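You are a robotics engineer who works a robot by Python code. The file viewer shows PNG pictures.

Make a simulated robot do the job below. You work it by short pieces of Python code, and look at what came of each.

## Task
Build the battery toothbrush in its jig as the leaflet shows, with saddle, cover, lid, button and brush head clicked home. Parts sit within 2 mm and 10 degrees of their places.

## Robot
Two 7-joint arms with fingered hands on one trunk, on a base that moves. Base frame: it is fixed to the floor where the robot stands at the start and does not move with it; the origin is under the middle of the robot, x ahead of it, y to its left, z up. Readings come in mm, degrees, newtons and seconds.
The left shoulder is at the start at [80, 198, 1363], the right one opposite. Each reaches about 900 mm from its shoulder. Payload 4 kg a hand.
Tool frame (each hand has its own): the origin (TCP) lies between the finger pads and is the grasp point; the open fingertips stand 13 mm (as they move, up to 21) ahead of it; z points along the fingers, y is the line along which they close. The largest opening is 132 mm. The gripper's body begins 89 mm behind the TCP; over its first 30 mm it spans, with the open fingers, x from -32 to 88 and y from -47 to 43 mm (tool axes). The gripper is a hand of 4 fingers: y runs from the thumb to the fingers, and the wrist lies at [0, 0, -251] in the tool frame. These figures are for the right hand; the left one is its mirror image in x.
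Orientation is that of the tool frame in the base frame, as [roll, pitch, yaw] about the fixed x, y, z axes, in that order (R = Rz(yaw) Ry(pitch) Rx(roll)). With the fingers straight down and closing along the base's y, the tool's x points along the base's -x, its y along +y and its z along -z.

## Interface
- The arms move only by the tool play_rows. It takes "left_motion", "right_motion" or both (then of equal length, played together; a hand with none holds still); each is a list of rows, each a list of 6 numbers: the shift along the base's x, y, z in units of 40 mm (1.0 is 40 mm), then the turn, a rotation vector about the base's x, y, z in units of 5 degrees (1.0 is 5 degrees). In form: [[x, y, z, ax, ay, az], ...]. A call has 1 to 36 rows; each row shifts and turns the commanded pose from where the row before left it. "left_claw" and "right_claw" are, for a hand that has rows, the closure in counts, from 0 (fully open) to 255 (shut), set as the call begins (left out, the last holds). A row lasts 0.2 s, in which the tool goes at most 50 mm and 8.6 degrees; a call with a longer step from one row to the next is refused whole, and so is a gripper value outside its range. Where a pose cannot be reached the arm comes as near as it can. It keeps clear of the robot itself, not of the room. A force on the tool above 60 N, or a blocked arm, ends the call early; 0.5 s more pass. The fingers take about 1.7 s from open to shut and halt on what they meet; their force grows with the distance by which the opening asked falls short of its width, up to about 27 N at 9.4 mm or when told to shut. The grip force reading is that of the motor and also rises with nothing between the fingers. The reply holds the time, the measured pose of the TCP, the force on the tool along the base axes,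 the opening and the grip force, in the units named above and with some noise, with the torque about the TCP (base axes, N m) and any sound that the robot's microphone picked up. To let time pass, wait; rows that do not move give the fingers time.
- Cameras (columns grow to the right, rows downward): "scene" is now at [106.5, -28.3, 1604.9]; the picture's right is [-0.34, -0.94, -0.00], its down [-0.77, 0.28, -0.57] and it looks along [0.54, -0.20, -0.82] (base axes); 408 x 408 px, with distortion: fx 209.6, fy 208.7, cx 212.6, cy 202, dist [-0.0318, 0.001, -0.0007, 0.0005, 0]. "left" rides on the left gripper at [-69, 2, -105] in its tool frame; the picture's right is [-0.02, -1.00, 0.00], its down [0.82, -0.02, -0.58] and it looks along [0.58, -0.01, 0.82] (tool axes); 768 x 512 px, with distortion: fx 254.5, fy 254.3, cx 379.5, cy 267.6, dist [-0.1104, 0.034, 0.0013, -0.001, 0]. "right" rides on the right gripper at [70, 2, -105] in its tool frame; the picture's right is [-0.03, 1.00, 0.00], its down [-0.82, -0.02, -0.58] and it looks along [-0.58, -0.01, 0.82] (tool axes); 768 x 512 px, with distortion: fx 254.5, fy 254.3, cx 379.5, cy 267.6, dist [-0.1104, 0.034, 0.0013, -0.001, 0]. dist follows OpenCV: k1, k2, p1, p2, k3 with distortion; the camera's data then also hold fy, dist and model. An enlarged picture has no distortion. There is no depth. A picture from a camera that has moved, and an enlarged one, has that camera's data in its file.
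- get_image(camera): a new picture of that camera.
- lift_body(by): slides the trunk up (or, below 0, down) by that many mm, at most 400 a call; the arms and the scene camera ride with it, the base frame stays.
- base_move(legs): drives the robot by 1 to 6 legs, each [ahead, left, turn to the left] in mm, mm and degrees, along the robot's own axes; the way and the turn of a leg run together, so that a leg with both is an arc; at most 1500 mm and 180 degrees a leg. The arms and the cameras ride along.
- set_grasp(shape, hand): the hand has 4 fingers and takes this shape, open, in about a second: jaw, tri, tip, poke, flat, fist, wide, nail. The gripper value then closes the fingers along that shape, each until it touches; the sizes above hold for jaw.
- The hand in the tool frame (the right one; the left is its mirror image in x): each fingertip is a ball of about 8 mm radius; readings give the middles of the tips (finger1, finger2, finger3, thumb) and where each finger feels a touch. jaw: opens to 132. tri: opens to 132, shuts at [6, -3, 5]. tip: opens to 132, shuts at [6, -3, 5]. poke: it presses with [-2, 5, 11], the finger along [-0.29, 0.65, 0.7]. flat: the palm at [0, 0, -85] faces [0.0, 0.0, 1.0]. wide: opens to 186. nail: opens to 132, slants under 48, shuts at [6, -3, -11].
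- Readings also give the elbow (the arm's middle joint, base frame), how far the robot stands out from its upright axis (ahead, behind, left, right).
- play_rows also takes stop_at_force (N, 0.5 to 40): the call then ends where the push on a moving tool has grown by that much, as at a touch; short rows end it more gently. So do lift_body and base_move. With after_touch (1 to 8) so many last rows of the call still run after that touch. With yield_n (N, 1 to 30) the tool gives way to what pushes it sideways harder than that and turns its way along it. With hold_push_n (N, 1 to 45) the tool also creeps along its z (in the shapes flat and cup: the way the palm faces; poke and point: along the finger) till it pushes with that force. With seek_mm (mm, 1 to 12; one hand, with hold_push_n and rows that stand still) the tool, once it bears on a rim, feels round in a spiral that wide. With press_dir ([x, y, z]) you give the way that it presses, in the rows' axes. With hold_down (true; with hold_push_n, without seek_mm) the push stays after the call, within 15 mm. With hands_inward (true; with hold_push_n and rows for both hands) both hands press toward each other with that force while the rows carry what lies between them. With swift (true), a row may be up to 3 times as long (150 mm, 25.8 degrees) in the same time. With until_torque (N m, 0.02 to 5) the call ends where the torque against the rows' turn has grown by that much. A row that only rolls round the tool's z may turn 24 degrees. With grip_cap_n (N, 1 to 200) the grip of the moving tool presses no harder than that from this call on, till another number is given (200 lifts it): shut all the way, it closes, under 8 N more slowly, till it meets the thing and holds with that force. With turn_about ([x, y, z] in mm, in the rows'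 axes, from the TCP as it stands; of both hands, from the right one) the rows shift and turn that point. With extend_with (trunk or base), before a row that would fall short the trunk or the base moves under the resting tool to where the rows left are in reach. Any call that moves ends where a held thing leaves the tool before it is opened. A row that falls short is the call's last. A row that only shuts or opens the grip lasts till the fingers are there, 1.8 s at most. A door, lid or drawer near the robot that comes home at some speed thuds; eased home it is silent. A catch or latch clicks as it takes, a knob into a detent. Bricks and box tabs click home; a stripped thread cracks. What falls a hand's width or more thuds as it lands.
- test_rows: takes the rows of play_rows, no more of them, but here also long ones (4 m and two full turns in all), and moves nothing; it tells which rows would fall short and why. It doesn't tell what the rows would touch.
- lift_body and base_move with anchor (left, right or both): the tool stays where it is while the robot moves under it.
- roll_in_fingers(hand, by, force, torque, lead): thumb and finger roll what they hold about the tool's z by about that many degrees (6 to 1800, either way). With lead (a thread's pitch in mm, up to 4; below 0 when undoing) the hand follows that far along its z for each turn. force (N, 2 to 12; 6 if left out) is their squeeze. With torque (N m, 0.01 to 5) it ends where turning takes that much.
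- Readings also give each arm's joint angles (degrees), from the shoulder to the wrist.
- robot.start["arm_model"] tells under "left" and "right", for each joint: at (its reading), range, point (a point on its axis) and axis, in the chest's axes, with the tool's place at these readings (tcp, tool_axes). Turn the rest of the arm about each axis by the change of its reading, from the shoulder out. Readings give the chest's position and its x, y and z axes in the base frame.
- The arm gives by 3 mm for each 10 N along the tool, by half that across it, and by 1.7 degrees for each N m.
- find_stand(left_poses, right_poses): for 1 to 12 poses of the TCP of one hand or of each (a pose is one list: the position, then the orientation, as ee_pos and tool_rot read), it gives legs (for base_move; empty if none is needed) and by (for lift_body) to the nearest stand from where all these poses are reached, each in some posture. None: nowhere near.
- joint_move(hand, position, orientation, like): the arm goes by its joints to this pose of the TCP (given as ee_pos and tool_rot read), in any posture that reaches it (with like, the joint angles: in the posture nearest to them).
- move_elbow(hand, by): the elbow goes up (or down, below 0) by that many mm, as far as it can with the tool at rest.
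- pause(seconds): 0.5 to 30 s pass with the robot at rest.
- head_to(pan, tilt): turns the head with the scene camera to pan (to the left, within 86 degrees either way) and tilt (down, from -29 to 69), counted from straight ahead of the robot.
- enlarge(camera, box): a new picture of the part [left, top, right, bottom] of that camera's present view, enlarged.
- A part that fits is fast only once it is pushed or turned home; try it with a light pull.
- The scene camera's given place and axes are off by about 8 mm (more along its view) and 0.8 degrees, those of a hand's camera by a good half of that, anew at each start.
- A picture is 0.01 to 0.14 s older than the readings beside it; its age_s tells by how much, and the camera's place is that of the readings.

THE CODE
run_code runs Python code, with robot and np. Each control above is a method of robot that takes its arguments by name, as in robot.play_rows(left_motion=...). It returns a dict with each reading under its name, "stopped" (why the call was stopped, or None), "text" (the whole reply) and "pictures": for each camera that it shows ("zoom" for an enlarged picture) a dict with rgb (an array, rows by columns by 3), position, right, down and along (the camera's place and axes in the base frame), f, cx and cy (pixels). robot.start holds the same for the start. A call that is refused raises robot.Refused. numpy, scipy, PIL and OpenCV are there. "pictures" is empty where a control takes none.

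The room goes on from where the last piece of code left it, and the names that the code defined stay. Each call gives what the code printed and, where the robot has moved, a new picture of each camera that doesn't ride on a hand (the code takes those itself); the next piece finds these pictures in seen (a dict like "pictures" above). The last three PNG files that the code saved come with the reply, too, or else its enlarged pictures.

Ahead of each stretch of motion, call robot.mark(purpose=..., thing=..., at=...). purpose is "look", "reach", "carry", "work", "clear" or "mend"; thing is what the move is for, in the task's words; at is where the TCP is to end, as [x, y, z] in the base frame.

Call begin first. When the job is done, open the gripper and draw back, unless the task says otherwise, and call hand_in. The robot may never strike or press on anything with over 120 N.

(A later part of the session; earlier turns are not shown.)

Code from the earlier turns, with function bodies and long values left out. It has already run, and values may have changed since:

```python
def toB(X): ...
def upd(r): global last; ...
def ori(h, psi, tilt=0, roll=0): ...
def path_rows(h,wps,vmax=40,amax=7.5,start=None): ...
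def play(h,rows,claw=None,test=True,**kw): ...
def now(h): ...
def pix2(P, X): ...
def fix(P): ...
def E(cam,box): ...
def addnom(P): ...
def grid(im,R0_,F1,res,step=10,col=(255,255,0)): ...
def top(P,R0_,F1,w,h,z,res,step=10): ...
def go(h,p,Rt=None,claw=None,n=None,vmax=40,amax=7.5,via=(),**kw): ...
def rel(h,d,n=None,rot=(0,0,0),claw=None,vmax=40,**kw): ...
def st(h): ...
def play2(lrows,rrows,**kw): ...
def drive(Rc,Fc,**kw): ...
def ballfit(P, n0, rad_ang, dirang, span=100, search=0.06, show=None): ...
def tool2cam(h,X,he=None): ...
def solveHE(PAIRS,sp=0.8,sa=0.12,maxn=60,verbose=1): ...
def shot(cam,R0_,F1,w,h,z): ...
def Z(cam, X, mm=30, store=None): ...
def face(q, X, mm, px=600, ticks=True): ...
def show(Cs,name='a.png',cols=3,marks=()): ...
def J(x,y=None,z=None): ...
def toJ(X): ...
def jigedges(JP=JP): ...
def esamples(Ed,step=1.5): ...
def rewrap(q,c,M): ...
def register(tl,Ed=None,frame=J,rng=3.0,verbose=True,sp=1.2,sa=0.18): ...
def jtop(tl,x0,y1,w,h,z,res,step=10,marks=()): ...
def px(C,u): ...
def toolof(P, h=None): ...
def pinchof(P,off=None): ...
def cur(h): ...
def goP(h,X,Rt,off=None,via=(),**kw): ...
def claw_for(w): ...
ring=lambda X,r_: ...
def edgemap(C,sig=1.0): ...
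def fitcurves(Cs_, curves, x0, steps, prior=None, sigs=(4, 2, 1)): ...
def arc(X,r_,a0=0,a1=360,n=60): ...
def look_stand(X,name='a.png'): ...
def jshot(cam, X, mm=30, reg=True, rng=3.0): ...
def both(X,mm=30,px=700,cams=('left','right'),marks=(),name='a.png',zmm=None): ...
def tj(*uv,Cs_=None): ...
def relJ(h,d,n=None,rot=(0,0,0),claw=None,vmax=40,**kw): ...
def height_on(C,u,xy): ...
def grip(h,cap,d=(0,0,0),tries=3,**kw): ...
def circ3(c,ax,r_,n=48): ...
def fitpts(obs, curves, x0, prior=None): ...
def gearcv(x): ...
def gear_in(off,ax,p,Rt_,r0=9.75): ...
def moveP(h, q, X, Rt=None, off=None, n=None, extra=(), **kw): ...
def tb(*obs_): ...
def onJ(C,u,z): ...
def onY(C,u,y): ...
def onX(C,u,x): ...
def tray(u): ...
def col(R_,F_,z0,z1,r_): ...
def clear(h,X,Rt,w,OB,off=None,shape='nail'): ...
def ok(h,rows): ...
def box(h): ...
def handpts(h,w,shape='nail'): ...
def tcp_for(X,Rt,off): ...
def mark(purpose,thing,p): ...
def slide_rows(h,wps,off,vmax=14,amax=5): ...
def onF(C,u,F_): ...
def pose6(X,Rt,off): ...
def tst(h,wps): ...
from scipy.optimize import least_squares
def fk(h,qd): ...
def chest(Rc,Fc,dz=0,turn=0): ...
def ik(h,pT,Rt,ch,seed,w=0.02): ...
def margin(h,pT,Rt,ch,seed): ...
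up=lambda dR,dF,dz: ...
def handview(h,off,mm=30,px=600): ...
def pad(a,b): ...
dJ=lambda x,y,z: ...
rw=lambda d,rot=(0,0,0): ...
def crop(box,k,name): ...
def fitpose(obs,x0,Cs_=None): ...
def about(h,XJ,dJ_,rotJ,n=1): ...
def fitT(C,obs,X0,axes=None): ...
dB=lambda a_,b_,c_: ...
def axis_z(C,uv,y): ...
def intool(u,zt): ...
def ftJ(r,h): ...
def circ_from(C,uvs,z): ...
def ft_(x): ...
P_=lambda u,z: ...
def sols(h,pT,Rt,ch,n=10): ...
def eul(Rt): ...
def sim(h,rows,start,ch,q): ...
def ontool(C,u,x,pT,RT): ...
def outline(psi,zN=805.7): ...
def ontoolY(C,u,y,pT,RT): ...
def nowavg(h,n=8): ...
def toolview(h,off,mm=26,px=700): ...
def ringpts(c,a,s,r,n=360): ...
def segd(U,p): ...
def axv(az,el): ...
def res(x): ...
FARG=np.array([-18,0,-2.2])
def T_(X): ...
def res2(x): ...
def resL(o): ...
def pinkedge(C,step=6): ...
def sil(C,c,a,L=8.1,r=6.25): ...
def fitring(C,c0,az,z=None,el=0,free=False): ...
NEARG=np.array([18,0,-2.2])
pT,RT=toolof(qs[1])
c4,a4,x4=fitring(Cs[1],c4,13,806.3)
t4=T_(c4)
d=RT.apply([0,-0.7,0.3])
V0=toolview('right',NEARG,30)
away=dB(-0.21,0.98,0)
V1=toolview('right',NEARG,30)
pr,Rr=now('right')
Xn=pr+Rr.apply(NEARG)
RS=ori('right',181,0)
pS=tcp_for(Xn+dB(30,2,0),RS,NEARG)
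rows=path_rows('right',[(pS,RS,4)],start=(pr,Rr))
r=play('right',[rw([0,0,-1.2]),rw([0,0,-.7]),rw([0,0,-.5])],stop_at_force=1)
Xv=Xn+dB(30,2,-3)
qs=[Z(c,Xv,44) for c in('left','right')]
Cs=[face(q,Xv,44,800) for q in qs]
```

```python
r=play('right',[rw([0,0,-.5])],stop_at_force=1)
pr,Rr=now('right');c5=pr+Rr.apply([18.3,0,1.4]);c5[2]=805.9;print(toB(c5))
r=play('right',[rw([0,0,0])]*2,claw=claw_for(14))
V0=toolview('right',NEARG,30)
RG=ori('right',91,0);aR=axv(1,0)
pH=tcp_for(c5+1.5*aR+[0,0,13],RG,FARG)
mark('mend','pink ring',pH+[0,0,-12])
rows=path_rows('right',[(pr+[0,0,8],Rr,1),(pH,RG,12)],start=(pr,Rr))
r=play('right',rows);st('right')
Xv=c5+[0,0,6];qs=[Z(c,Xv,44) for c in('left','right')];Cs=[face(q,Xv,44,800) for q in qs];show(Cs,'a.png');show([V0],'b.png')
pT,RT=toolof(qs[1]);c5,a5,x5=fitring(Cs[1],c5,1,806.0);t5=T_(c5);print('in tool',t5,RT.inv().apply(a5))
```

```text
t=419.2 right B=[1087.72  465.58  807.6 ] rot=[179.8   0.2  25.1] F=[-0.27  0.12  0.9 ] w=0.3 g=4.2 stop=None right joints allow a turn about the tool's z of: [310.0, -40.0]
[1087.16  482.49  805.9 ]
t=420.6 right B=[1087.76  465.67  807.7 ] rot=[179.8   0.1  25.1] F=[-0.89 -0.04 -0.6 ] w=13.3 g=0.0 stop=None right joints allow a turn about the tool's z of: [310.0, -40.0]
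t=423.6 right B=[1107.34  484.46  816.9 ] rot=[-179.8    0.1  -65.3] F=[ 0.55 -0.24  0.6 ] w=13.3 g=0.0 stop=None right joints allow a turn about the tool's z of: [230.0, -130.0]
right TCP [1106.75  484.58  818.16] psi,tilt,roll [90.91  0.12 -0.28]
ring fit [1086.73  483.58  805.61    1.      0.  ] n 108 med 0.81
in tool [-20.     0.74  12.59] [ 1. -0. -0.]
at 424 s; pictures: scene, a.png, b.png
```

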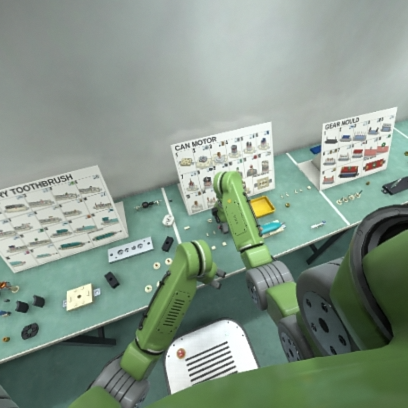

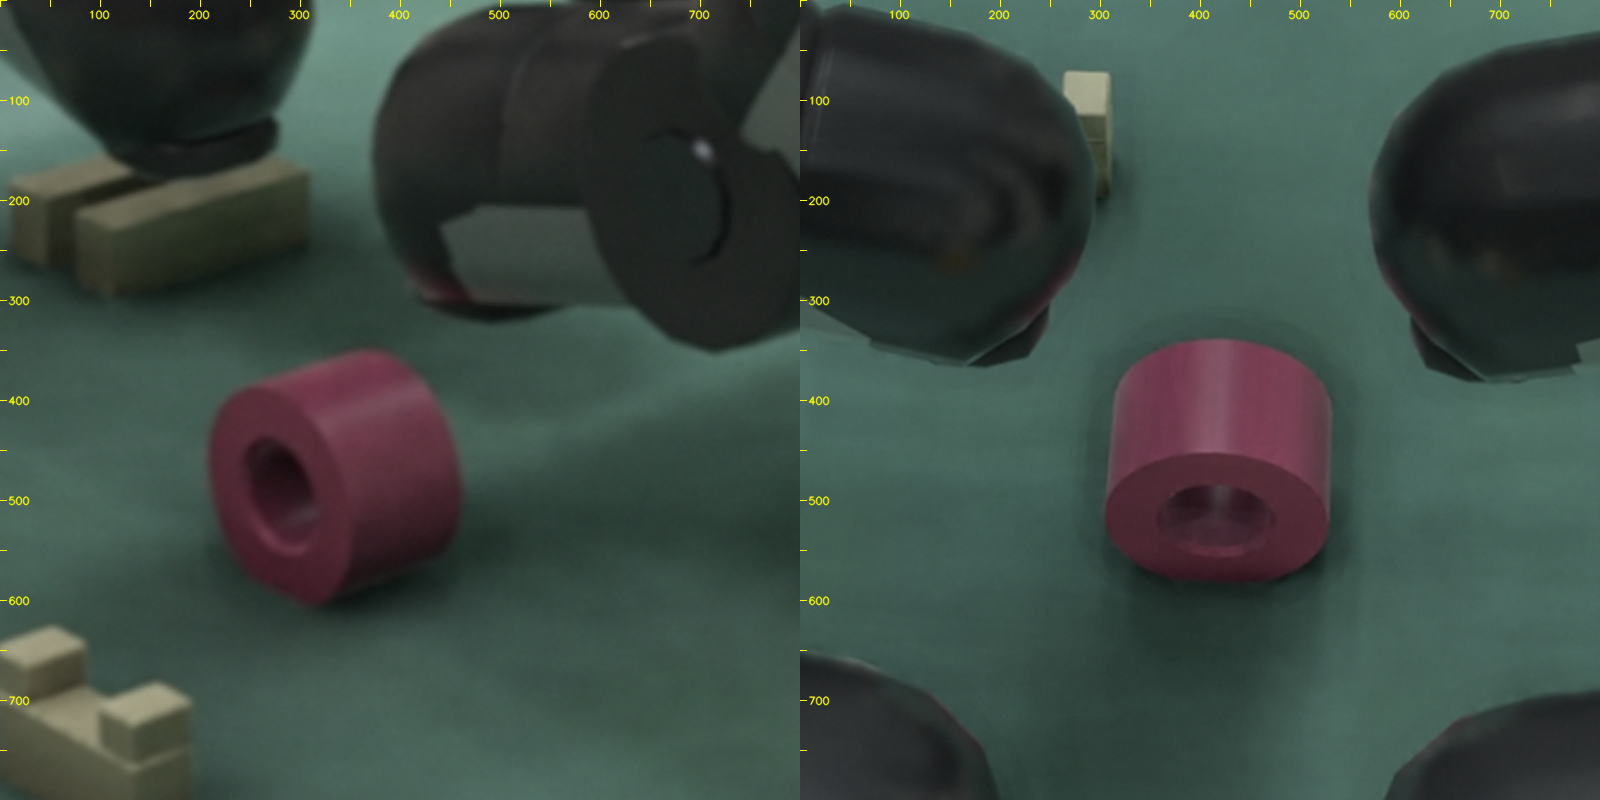

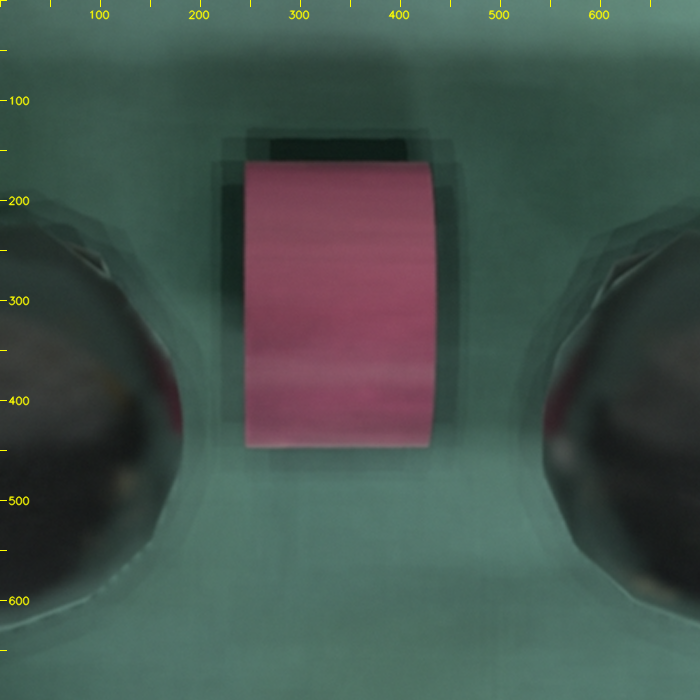

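```python
from scipy.spatial import ConvexHull
def sil(C,c,a,L=8.05,r=6.25):
    U=np.vstack([pix2(C,ringpts(c,a,s*L/2,r,120)[:-1]) for s in(1,-1)]);h=U[ConvexHull(U).vertices];return np.vstack([h,h[:1]])
c5,a5,x5=fitring(Cs[1],c5,1,806.0);t5=T_(c5);print('in tool',t5,RT.inv().apply(a5))
_=fitring(Cs[1],c5,1,None);print(T_(_[0]))
cL,aL,xL=fitring(Cs[0],c5,1,806.0);oL=pix2(Cs[0],cL)[0]-pix2(Cs[0],c5)[0]
print('pred balls',[pix2(Cs[0],pT+RT.apply([-18,s*15.4,-11]))[0]+oL for s in(1,-1)],8*800/44)
d=RT.apply(t5-np.array([-19.5,0,-2.6]));print(toB(d))
r=play('right',[rw([d[0],d[1],d[2]+8]),rw([0,0,-5]),rw([0,0,-3])],stop_at_force=1.5)
Xv=c5+[0,0,3];qs=[Z(c,Xv,36) for c in('left','right')];Cs=[face(q,Xv,36,800) for q in qs];show(Cs,'a.png')
pT,RT=toolof(qs[1]);c5,a5,x5=fitring(Cs[1],c5,1,806.0);t5=T_(c5);print('in tool',t5,RT.inv().apply(a5))
_=fitring(Cs[1],c5,1,None);print(T_(_[0]))
```

```text
ring fit [1087.01  483.6   805.97    1.31    0.01] n 108 med 0.77
in tool [-19.72   0.73  12.23] [ 1.   -0.01 -0.  ]
ring fit [1086.72  483.58  805.61    1.32    0.01] n 108 med 0.94
[-20.01   0.75  12.59]
ring fit [1086.3   487.29  805.98    1.43    0.01] n 107 med 0.83
pred balls [array([540.61, 148.12]), array([173.68,  -1.45])] 145.45454545454547
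[ -0.25  -0.66 -14.84]
t=424.7 right B=[1106.   484.4  802. ] rot=[-179.8    0.3  -65.2] F=[ 0.24  0.55 -0.9 ] w=13.3 g=0.0 stop=None right joints allow a turn about the tool's z of: [220.0, -130.0]
ring fit [1086.88  483.68  805.96    0.92   -0.01] n 105 med 0.74
in tool [-19.73   0.05  -2.68] [ 1.  0. -0.]
ring fit [1086.67  483.66  805.73    1.04   -0.  ] n 105 med 0.94
[-19.94   0.07  -2.44]
at 425 s; pictures: scene, a.png
```

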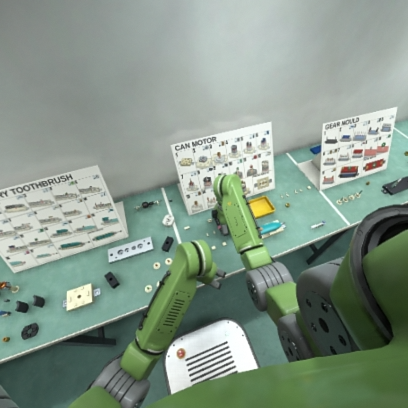

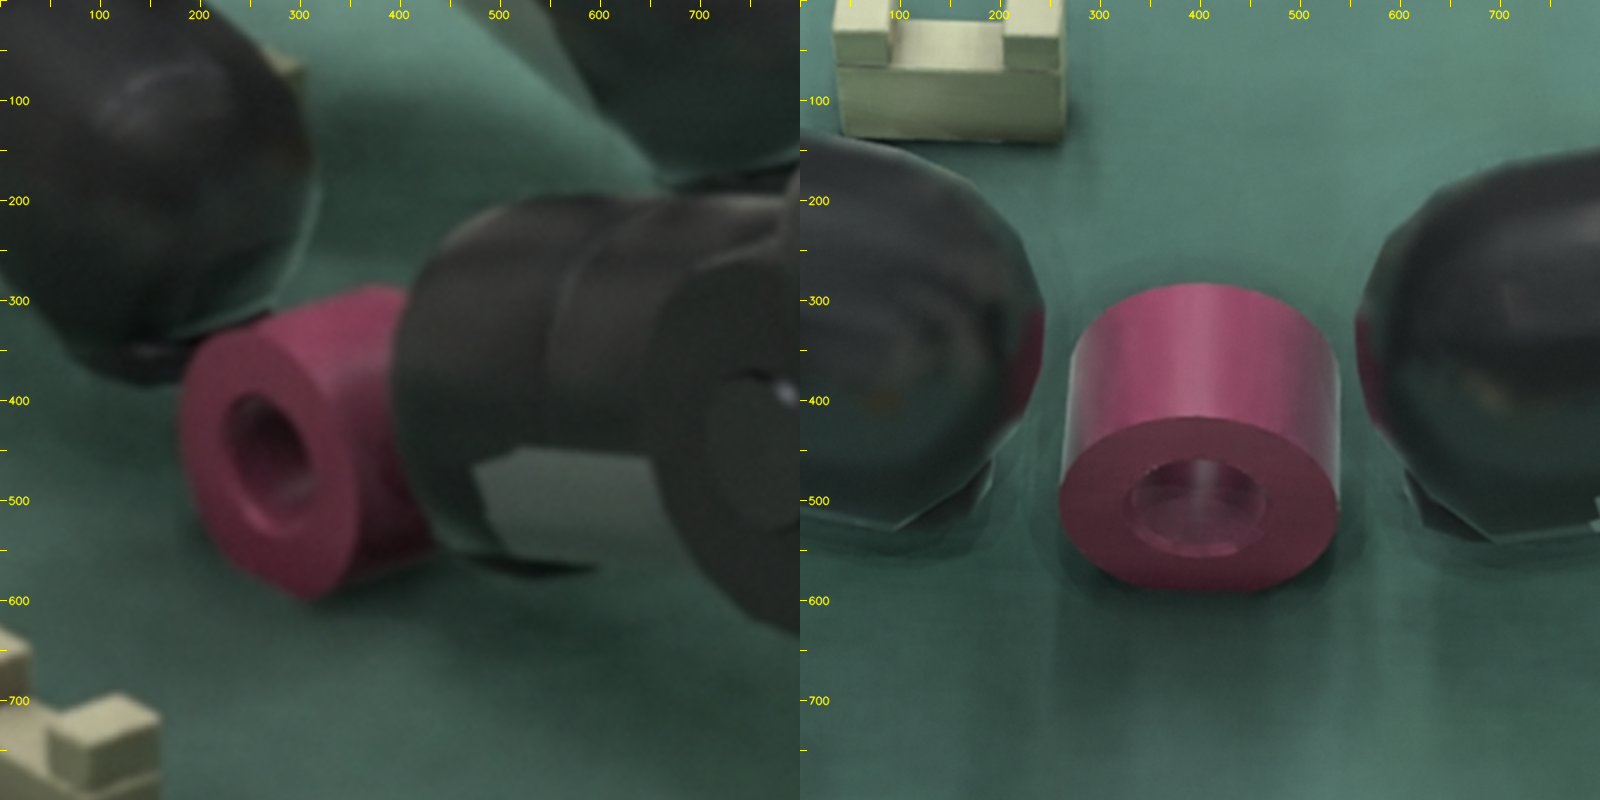

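```python
r=grip('right',4)
V0=toolview('right',FARG,26,600)
mark('carry','pink ring',J(205,0,25))
r=play('right',[rw([0,0,2]),rw([0,0,3])]);print(r['right_fingertips'],r.get('right_touch'))
V1=toolview('right',FARG,26,600)
r=upd(robot.pause(seconds=1.5));print(r['right_fingertips'],r.get('right_touch'))
V2=toolview('right',FARG,26,600);show([V0,V1,V2],'a.png')
Xv=c5+[0,0,8];show([face(Z('left',Xv,36),Xv,36,800)],'b.png')
```

```text
t=425.8 right B=[1105.96  484.31  802.5 ] rot=[-179.7    0.3  -65.1] F=[-0.06  0.36  0.3 ] w=1.4 g=3.8 stop=None right joints allow a turn about the tool's z of: [220.0, -130.0]
[[18.4, 6.1, -10.6], [-18.3, 10.2, -10.7], [-18.1, -11.5, -11.5], [18.4, -7.8, -11.2]] [None, [-18.7, 4.5, -4.1], [-19.3, -6.3, -4.7], None]
t=426.5 right B=[1106.1   483.15  808.4 ] rot=[-179.7    0.3  -65.1] F=[-0.5   0.11  0.  ] w=2.0 g=3.8 stop=None right joints allow a turn about the tool's z of: [230.0, -130.0]
[[17.3, 4.9, -10.5], [-18.3, 10.2, -10.7], [-18.1, -11.5, -11.5], [18.4, -7.8, -11.2]] [None, [-19.2, 5.0, -4.1], [-18.6, -6.3, -4.3], None]
[[17.3, 4.9, -10.5], [-18.3, 10.2, -10.7], [-18.1, -11.5, -11.5], [18.4, -7.8, -11.2]] [None, [-19.1, 4.9, -3.6], [-19.7, -7.3, -4.0], None]
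at 428 s; pictures: scene, a.png, b.png
```

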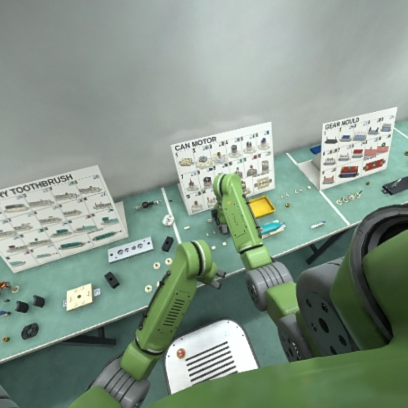

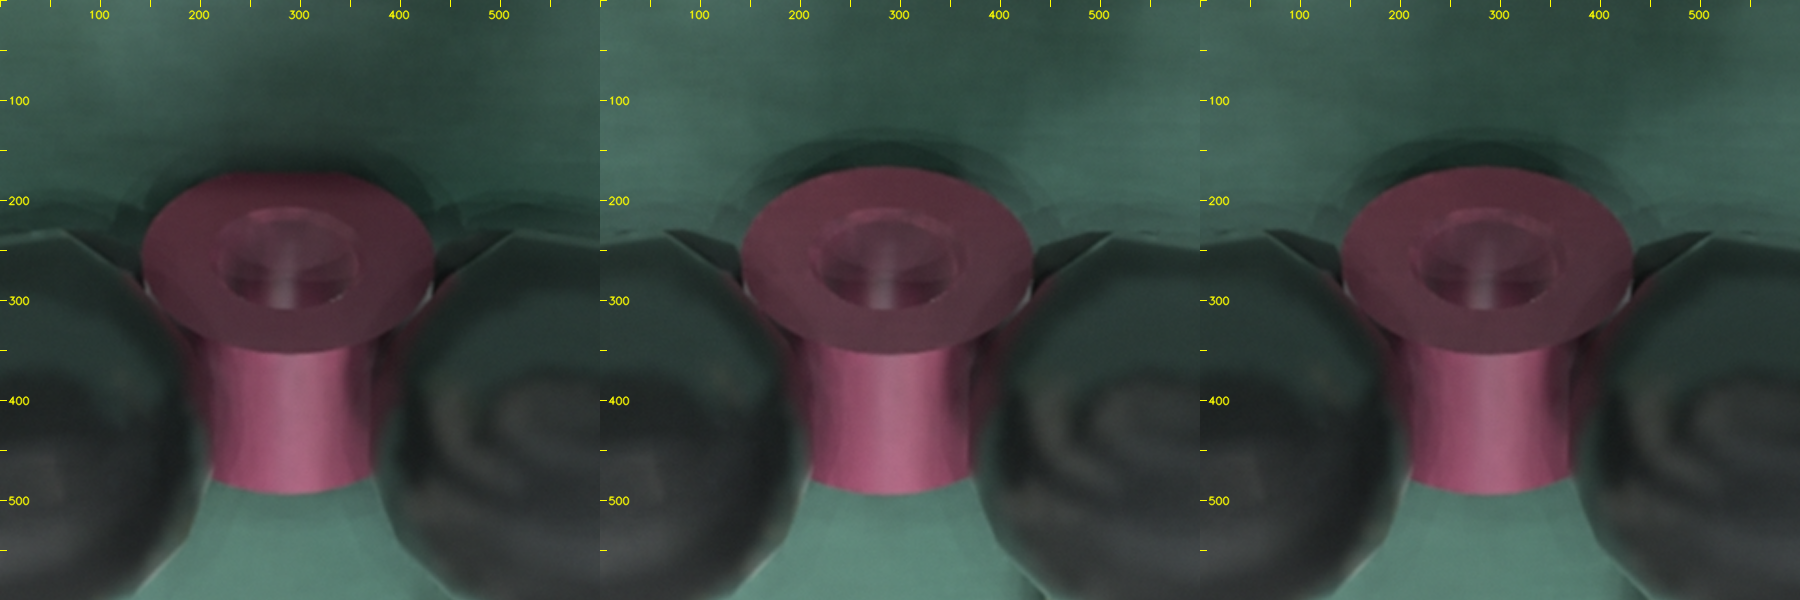

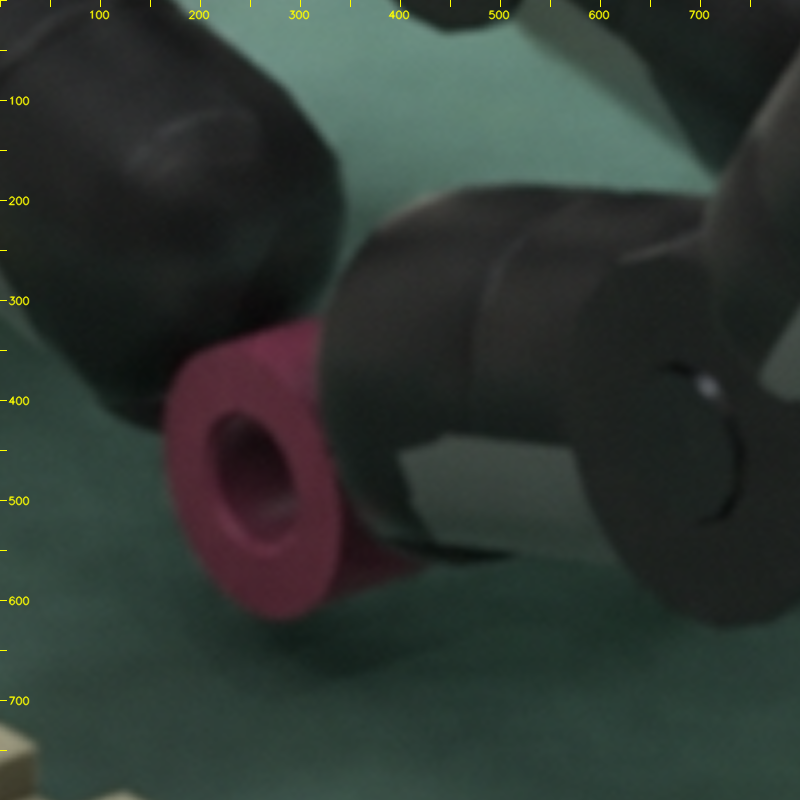

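```python
mark('carry','pink ring',tcp_for(J(200,0,20),RG,FARG))
r=play('right',[rw(dB(-1,-2,8)),rw(dB(-2,-6,12)),rw(dB(-2,-6,9))]);print(r.get('right_touch'))
if r.get('right_touch'):
    r=drive(1170,0);print(r.get('right_touch'),r.get('heard'))
V3=toolview('right',FARG,26,600);show([V2,V3],'b.png');st('left');st('right')
T,Cs=both([180,0,8],60,850)
```

```text
t=429.1 right B=[1100.71  471.21  837.2 ] rot=[-179.7    0.3  -65.1] F=[-0.27  0.12 -0.3 ] w=2.0 g=3.9 stop=None right joints allow a turn about the tool's z of: [240.0, -130.0]
[None, [-19.1, 5.1, -2.7], [-18.6, -6.8, -4.2], None]
base [1169.09    1.25    0.  ] 0.3313833312007084 None
[None, [-18.5, 5.3, -3.0], [-19.5, -7.3, -4.2], None] None
left TCP [1244.47  316.67  849.95] psi,tilt,roll [-44.78  10.     0.15]
right TCP [1381.62  472.04  836.76] psi,tilt,roll [91.42  0.29 -0.19]
left reg [0.98 1.   0.14] [0.   0.13 0.02] score 0.49 cam [  26.86 -143.07  121.11]
right reg [-2.48  1.67  0.55] [ 0.12  0.04 -0.06] score 0.38 cam [293.52  72.63 129.29]
at 432 s; pictures: scene, b.png, a.png
```

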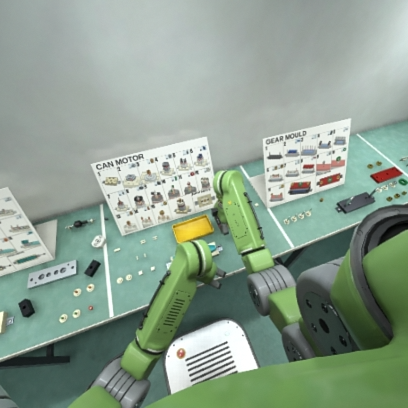

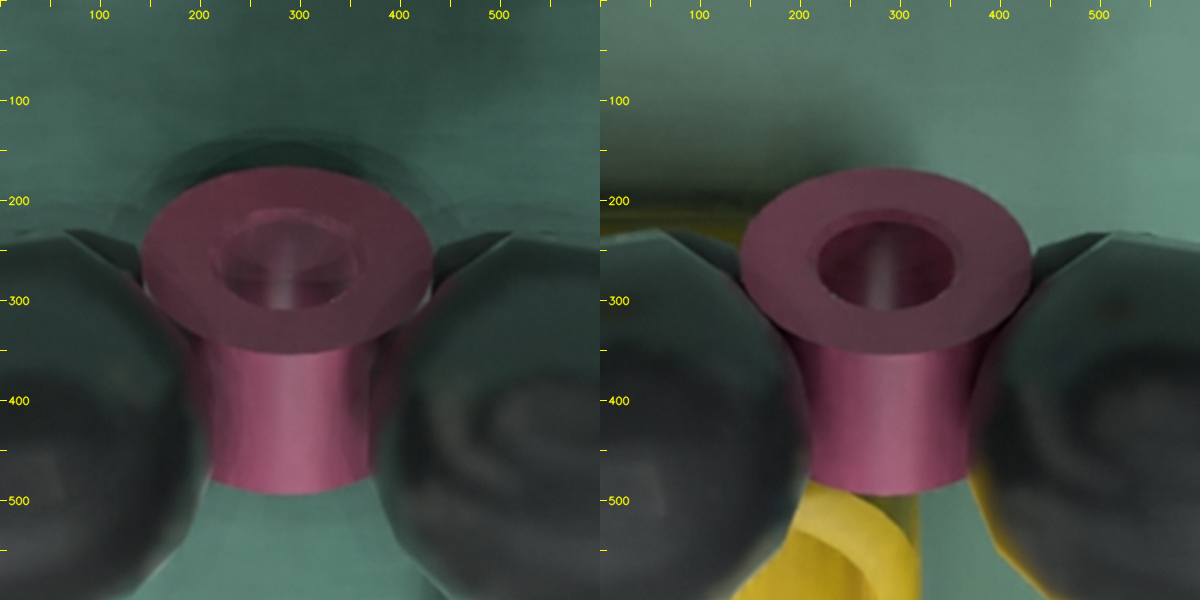

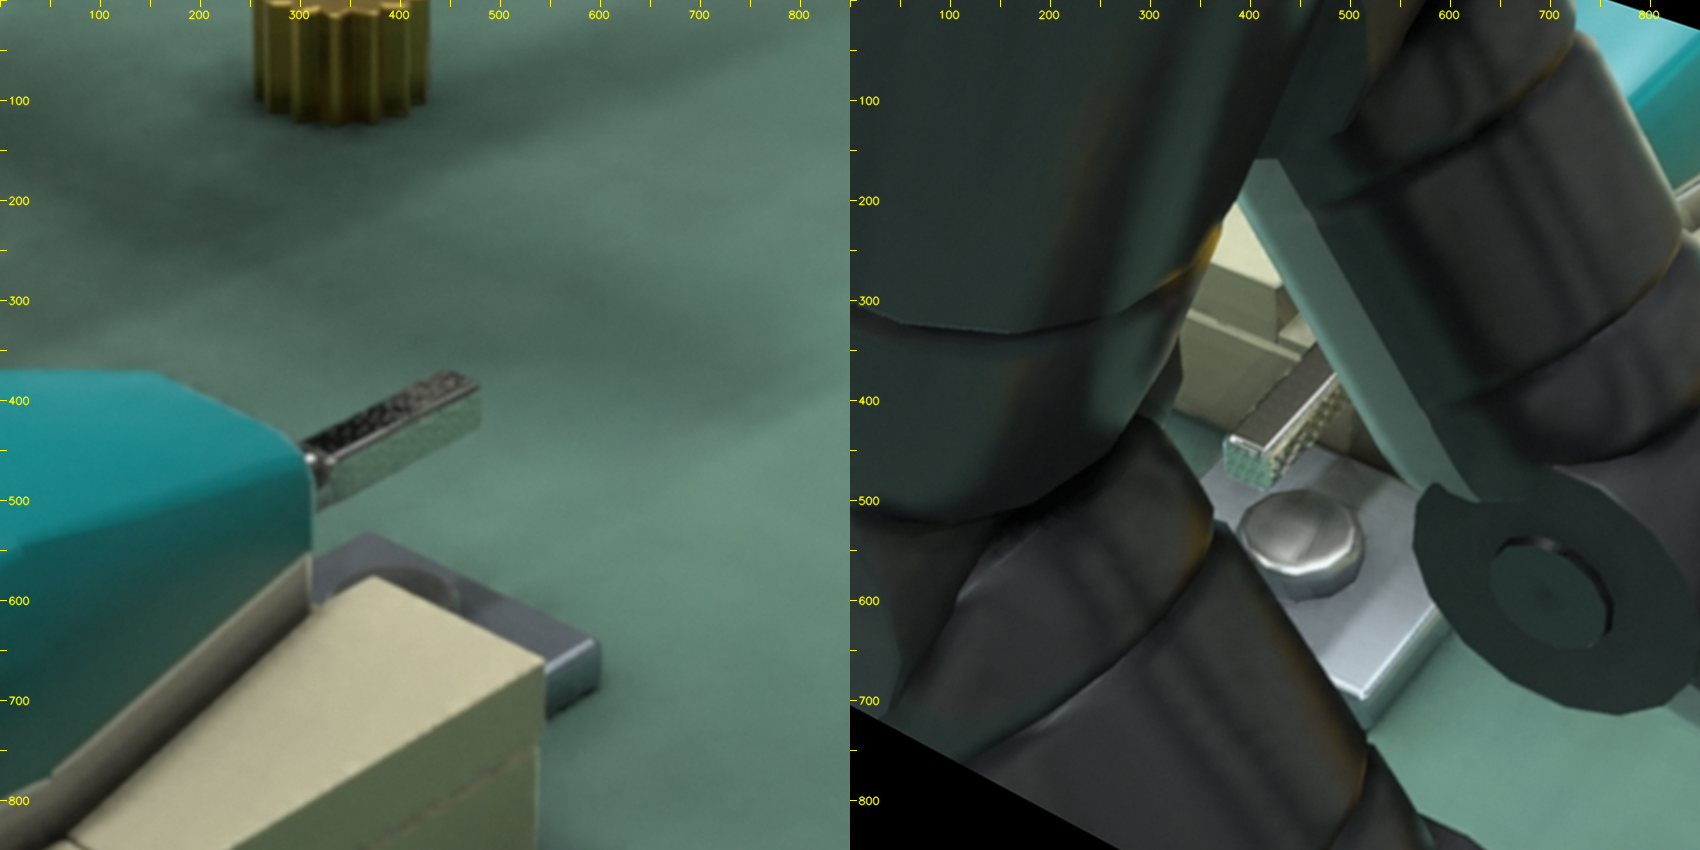

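```python
A1=tj((447,369),(424,453));A2=tj((480,384),(374,437));A3=tj((481,426),(376,473));print(A1,A2,A3)
tip=(A1[0]+A3[0])/2;print('tip centre',tip)
RC=np.array([-19.4,-0.5,-3.0]);RLEAD=RC-[4.05,0,0]
RQ=ori('right',90.8,2)
pT,RT=toolof(T[1][0]);pN,RN=now('right');off=pN-pT;print('reading - registered',toJ(J(0,0,0)+off))
pH=tcp_for(J(tip[0]+4.5,tip[1],tip[2]),RQ,RLEAD)+off
mark('carry','pink ring',pH)
rows=path_rows('right',[(pH+dJ(4,14,9),RQ,3),(pH,RQ,2)],start=(pN,RN))
r=play('right',rows)
T,Cs=both([188,0,8],30,850)
```

```text
(array([184.5 ,   2.45,   9.89]), [0.33, 0.33]) (array([184.65,  -1.11,   9.84]), [0.05, 0.05]) (array([184.68,  -1.09,   6.44]), [0.05, 0.05])
tip centre [184.59   0.68   8.17]
reading - registered [ 2.56 -1.97 -0.59]
t=433.0 right B=[1371.03  403.76  817.2 ] rot=[179.9   2.  -65.2] F=[ 0.61  0.39 -0.4 ] w=2.0 g=4.2 stop=None right joints allow a turn about the tool's z of: [230.0, -130.0]
left reg [-0.1   1.07  0.58] [-0.08  0.05  0.06] score 0.49 cam [  25.61 -142.92  121.25]
right reg [-1.03  1.29  1.07] [-0.03 -0.06 -0.05] score 0.64 cam [286.33   3.95 108.97]
at 433 s; pictures: scene, a.png
```

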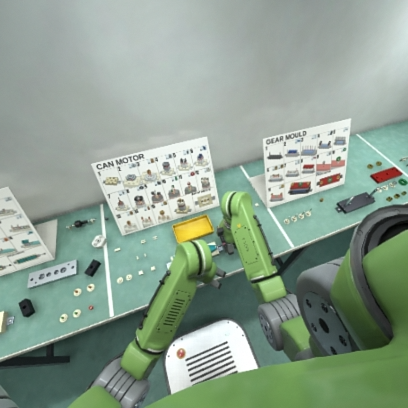

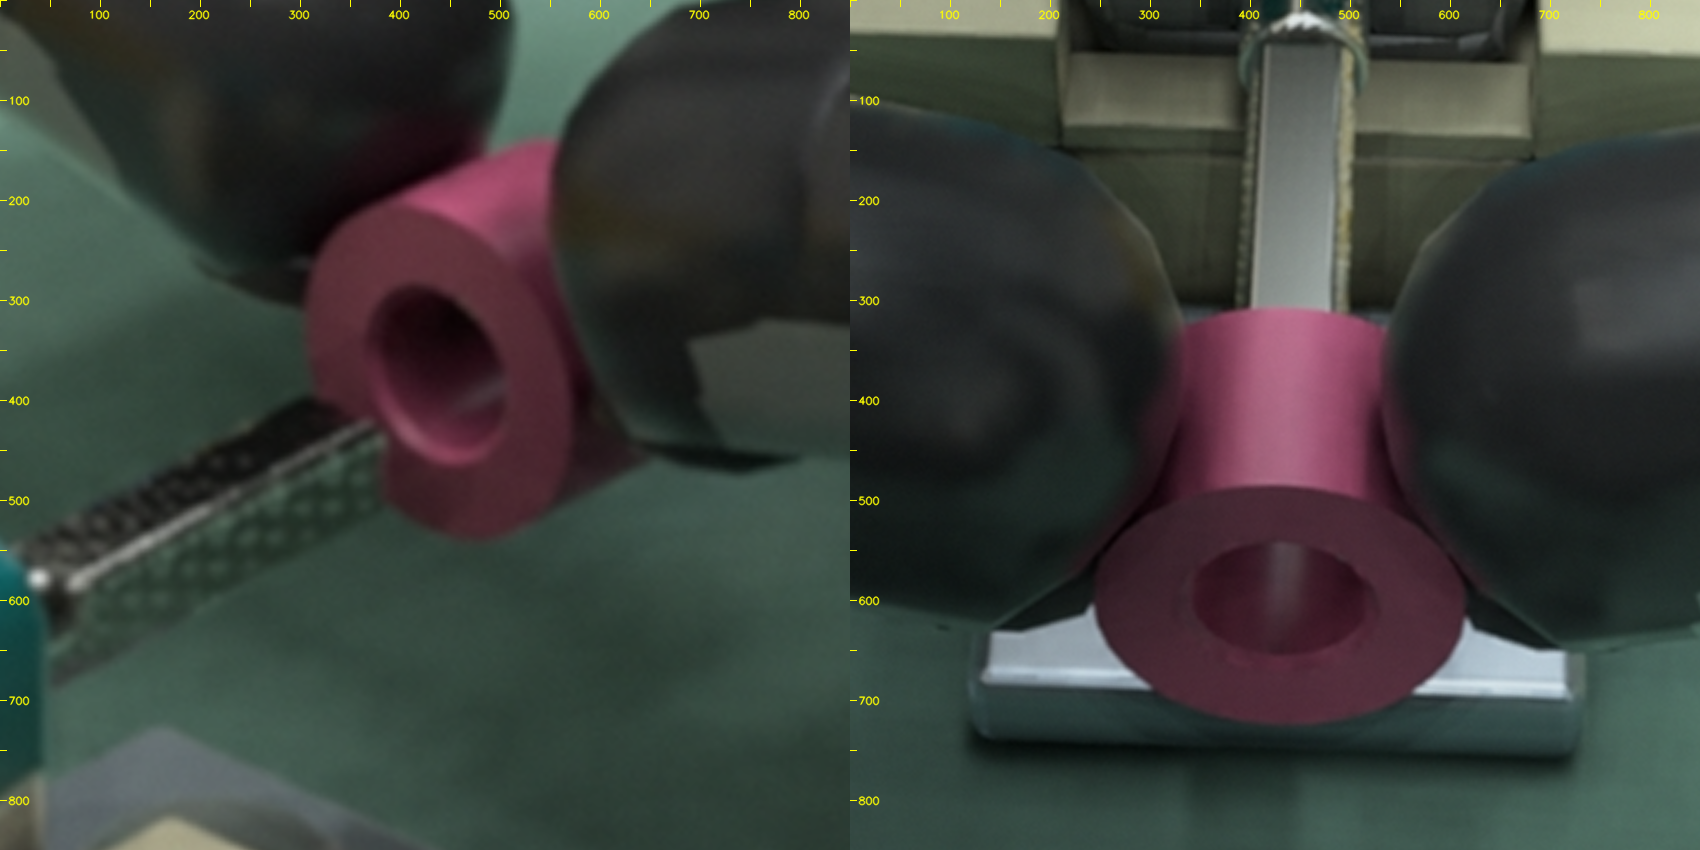

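```python
obs=[(0,-1,[(398,207),(345,229),(315,272),(305,330),(316,392),(478,541),(430,530),(530,523),(562,475),(573,420),(556,330),(510,260),(455,218)]),(0,1,[(540,139),(510,142)]),
     (1,1,[(245,598),(617,612),(432,485),(430,724),(300,690),(560,696),(300,518),(565,525)]),(1,-1,[(435,308),(380,313),(490,315),(340,324),(530,328)])]
def axJ(az,el):return dJ(np.cos(np.radians(az))*np.cos(np.radians(el)),np.sin(np.radians(az))*np.cos(np.radians(el)),np.sin(np.radians(el)))
def res(x):
    c=J(*x[:3]);a=axJ(x[3],x[4]);out=[]
    for k,s,us in obs:
        U=pix2(Cs[k],ringpts(c,a,(s+1)*8.05/2,6.25))+(np.array([0,x[5]]) if k==0 else 0);out+=[segd(U,np.array(u,float)) for u in us]
    return out+[x[5]*.3]
s=least_squares(res,[189,0.5,9,0,0,0]);print('lead centre, az, el',s.x,np.round(s.fun,1));xr=s.x
# rod: y from the right view, z from the left view
yy=[onJ(Cs[1],u,10.1) for u in((442,300),(452,60))];print('rod top line',yy)
for u in((349,450),(60,610)):print(onY(Cs[0],u,yy[0][1]))
show(Cs,'a.png',marks=[J([[x,yy[0][1]+a,8.2+b] for x in(170,184.7)]) for a in(-1.8,1.8) for b in(-1.8,1.8)]+[ringpts(J(*xr[:3]),axJ(*xr[3:5]),0,3,40)])
```

```text
lead centre, az, el [189.28   0.5    8.93   0.69  -1.8  -10.34] [ 1.4  2.7  1.   0.7  0.6  0.8  0.8  0.8  3.1  1.1  1.7  1.   1.   0.9  3.6  0.1  0.5  1.1  1.2  1.8  1.1  0.   0.2  0.3  0.   1.   1.1  1.1 -3.1]
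rod top line [array([183.83,   0.46,  10.1 ]), array([170.71,   0.35,  10.1 ])]
[184.52   0.46   8.2 ]
[169.98   0.46   7.89]
at 433 s; pictures: a.png
```

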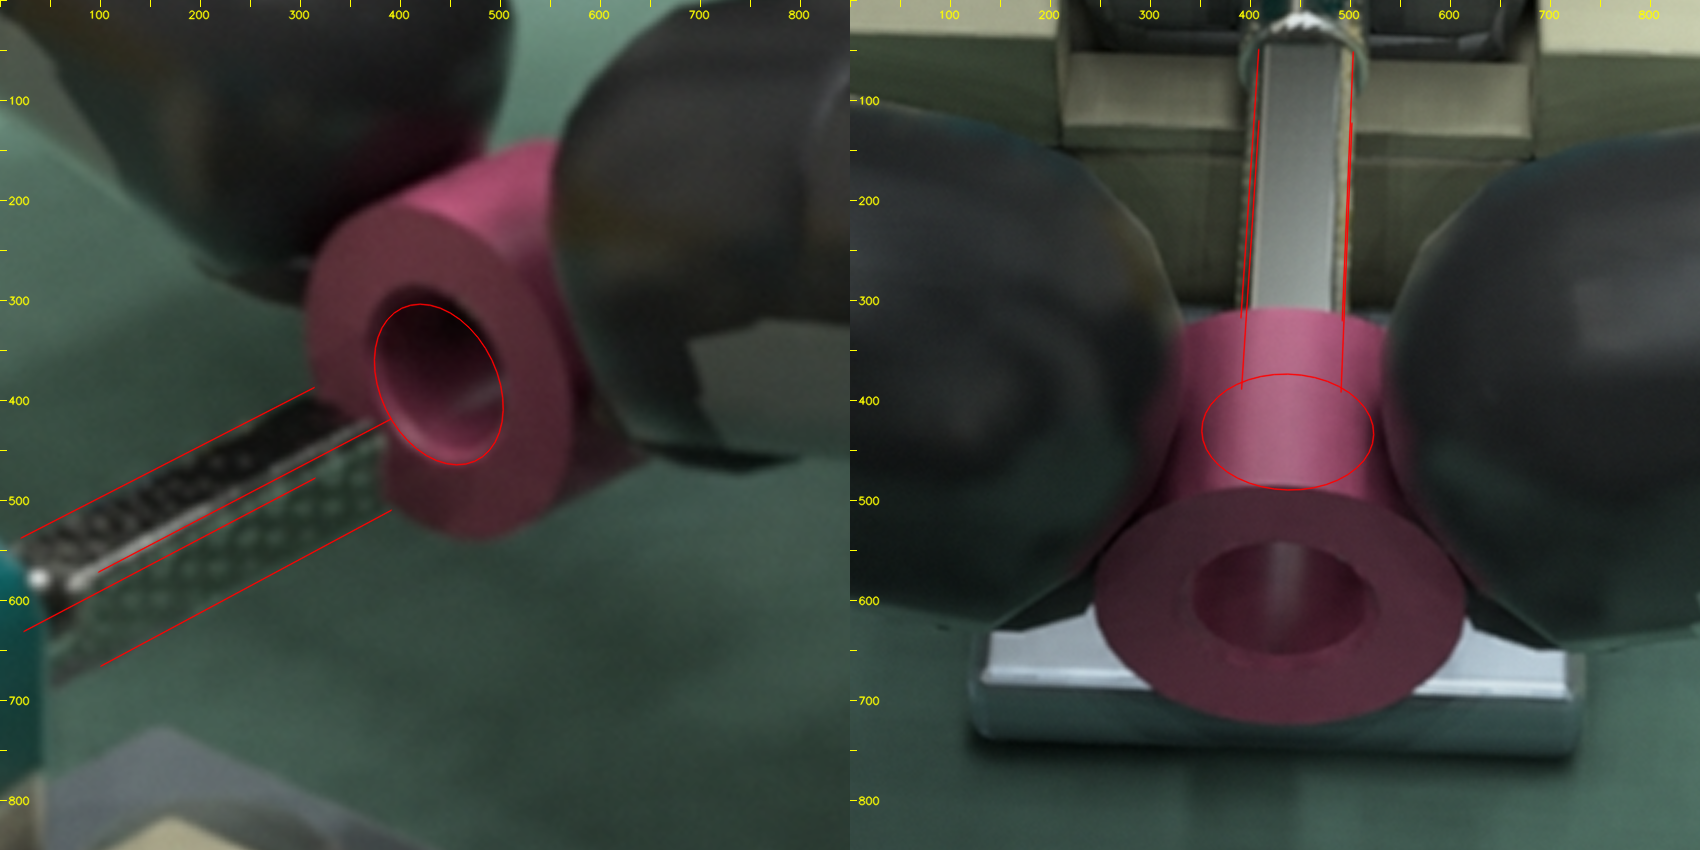

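```python
mark('carry','pink ring',now('right')[0]+dJ(-27,0,-1.3))
r=play('right',about('right',[189.3+1,-0.8,8],[-3.6,0,-1.1],[0,-2.5,0],2),stop_at_force=2)
T,Cs=both([186,0,8],30,850)
```

```text
t=433.8 right B=[1365.81  403.33  818.4 ] rot=[179.9  -0.5 -65.3] F=[0.43 0.47 0.1 ] w=2.0 g=3.5 stop=None right joints allow a turn about the tool's z of: [230.0, -130.0]
left reg [-0.33  0.94  0.47] [-0.02 -0.    0.01] score 0.48 cam [  25.24 -142.87  121.03]
right reg [-0.9   0.86  1.1 ] [ 0.01 -0.07 -0.07] score 0.66 cam [276.92   4.14 112.32]
at 434 s; pictures: scene, a.png
```

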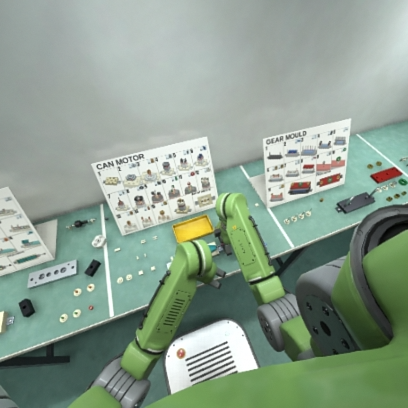

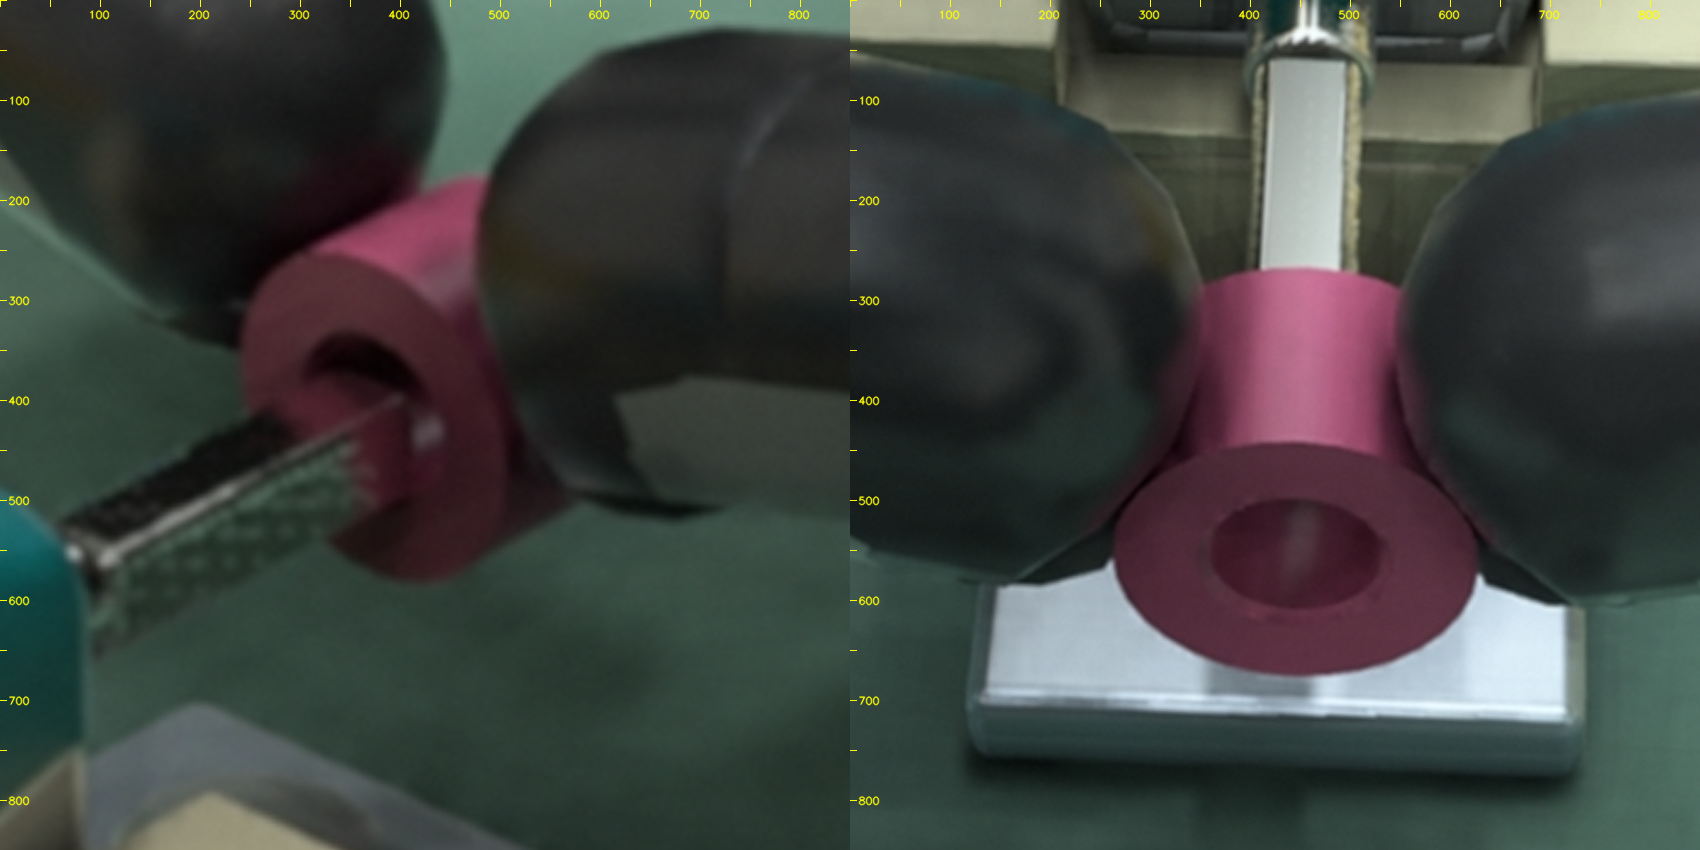

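```python
mark('carry','pink ring',now('right')[0]+dJ(-23,0,-0.8))
r=play('right',[rw(dJ(-0.6,0,-0.35)),rw(dJ(-2,0,-.04)),rw(dJ(-4,0,-.08)),rw(dJ(-4,0,-.08)),rw(dJ(-3.5,0,-.07))],stop_at_force=2)
print(ftJ(r,'right'),r.get('right_touch'))
T,Cs=both([174,0,9],40,850)
```

```text
t=435.3 right B=[1353.43  404.76  818.  ] rot=[179.9  -0.5 -65.3] F=[ 0.51 -1.32  0.5 ] w=1.1 g=4.0 stop=None right joints allow a turn about the tool's z of: [230.0, -130.0]
(array([ 0.49, -1.33,  0.5 ]), array([0.01, 0.04, 0.04])) [None, [-17.7, 4.6, -3.7], [-16.6, -7.2, -2.7], None]
left reg [-0.36  0.76  0.24] [ 0.09 -0.01 -0.03] score 0.46 cam [  25.26 -143.19  120.9 ]
right reg [-1.8   2.27  1.52] [-0.01 -0.08  0.02] score 0.49 cam [262.23   4.74 111.23]
at 435 s; pictures: scene, a.png
```

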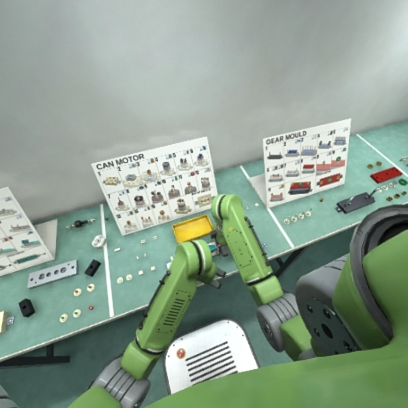

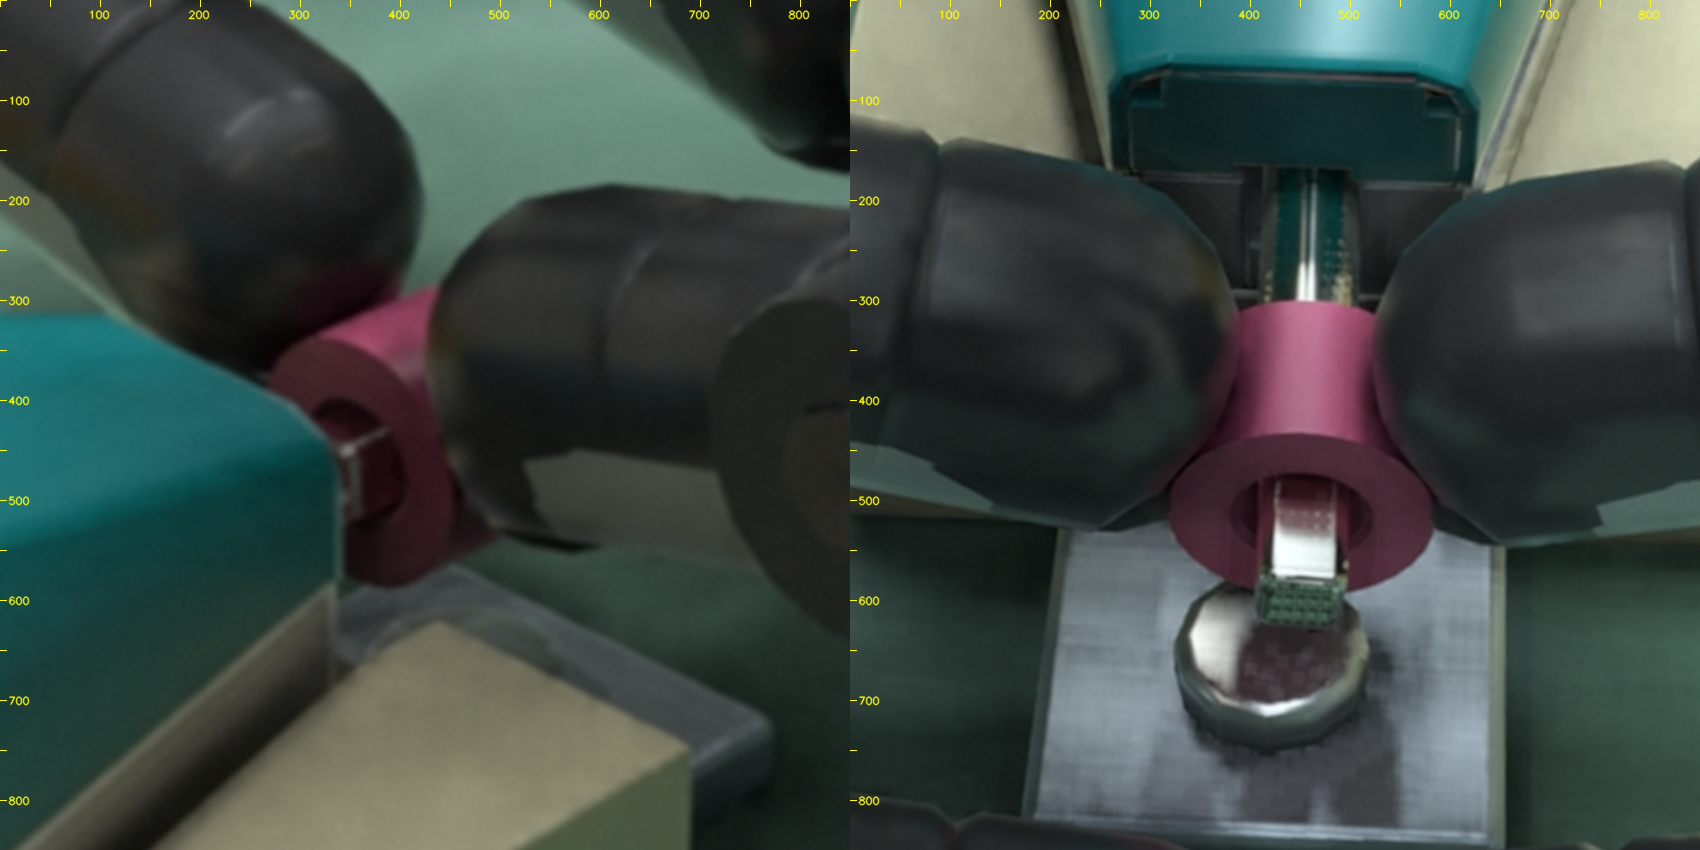

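```python
r=play('right',[rw(dJ(-1,-0.6,0)),rw(dJ(-3,0,-.03)),rw(dJ(-2.5,0,-.03)),rw(dJ(-1.5,0,0)),rw(dJ(-1,0,0)),rw(dJ(-1,0,0))],stop_at_force=2.5)
print(ftJ(r,'right'),r.get('right_touch'))
T,Cs=both([168,0,9],40,850)
```

```text
t=437.3 right B=[1342.85  404.31  817.1 ] rot=[179.9  -0.4 -65.2] F=[ 2.33 -1.91  2.  ] w=1.1 g=4.2 stop=stopped in row 6 (right hand): the force on the tool changed by as much as was asked; the commanded pose now lies on the row's line, as far along as the tool got right joints allow a turn about the tool's z of: [230.0, -140.0] | stopped in row 6 (right hand): the force on the tool changed by as much as was asked; the commanded pose now lies on the row's line, as far along as the tool got
(array([ 2.3 , -1.94,  2.  ]), array([-0.  ,  0.07,  0.02])) [None, [-18.5, 5.2, -5.2], [-18.3, -7.1, -3.5], None]
left reg [0.12 0.81 0.81] [-0.1   0.09  0.07] score 0.47 cam [  25.91 -143.22  121.48]
right reg [-0.74  1.43  1.22] [-0.03 -0.15  0.04] score 0.5 cam [254.16   4.35 111.14]
at 437 s; pictures: scene, a.png
```

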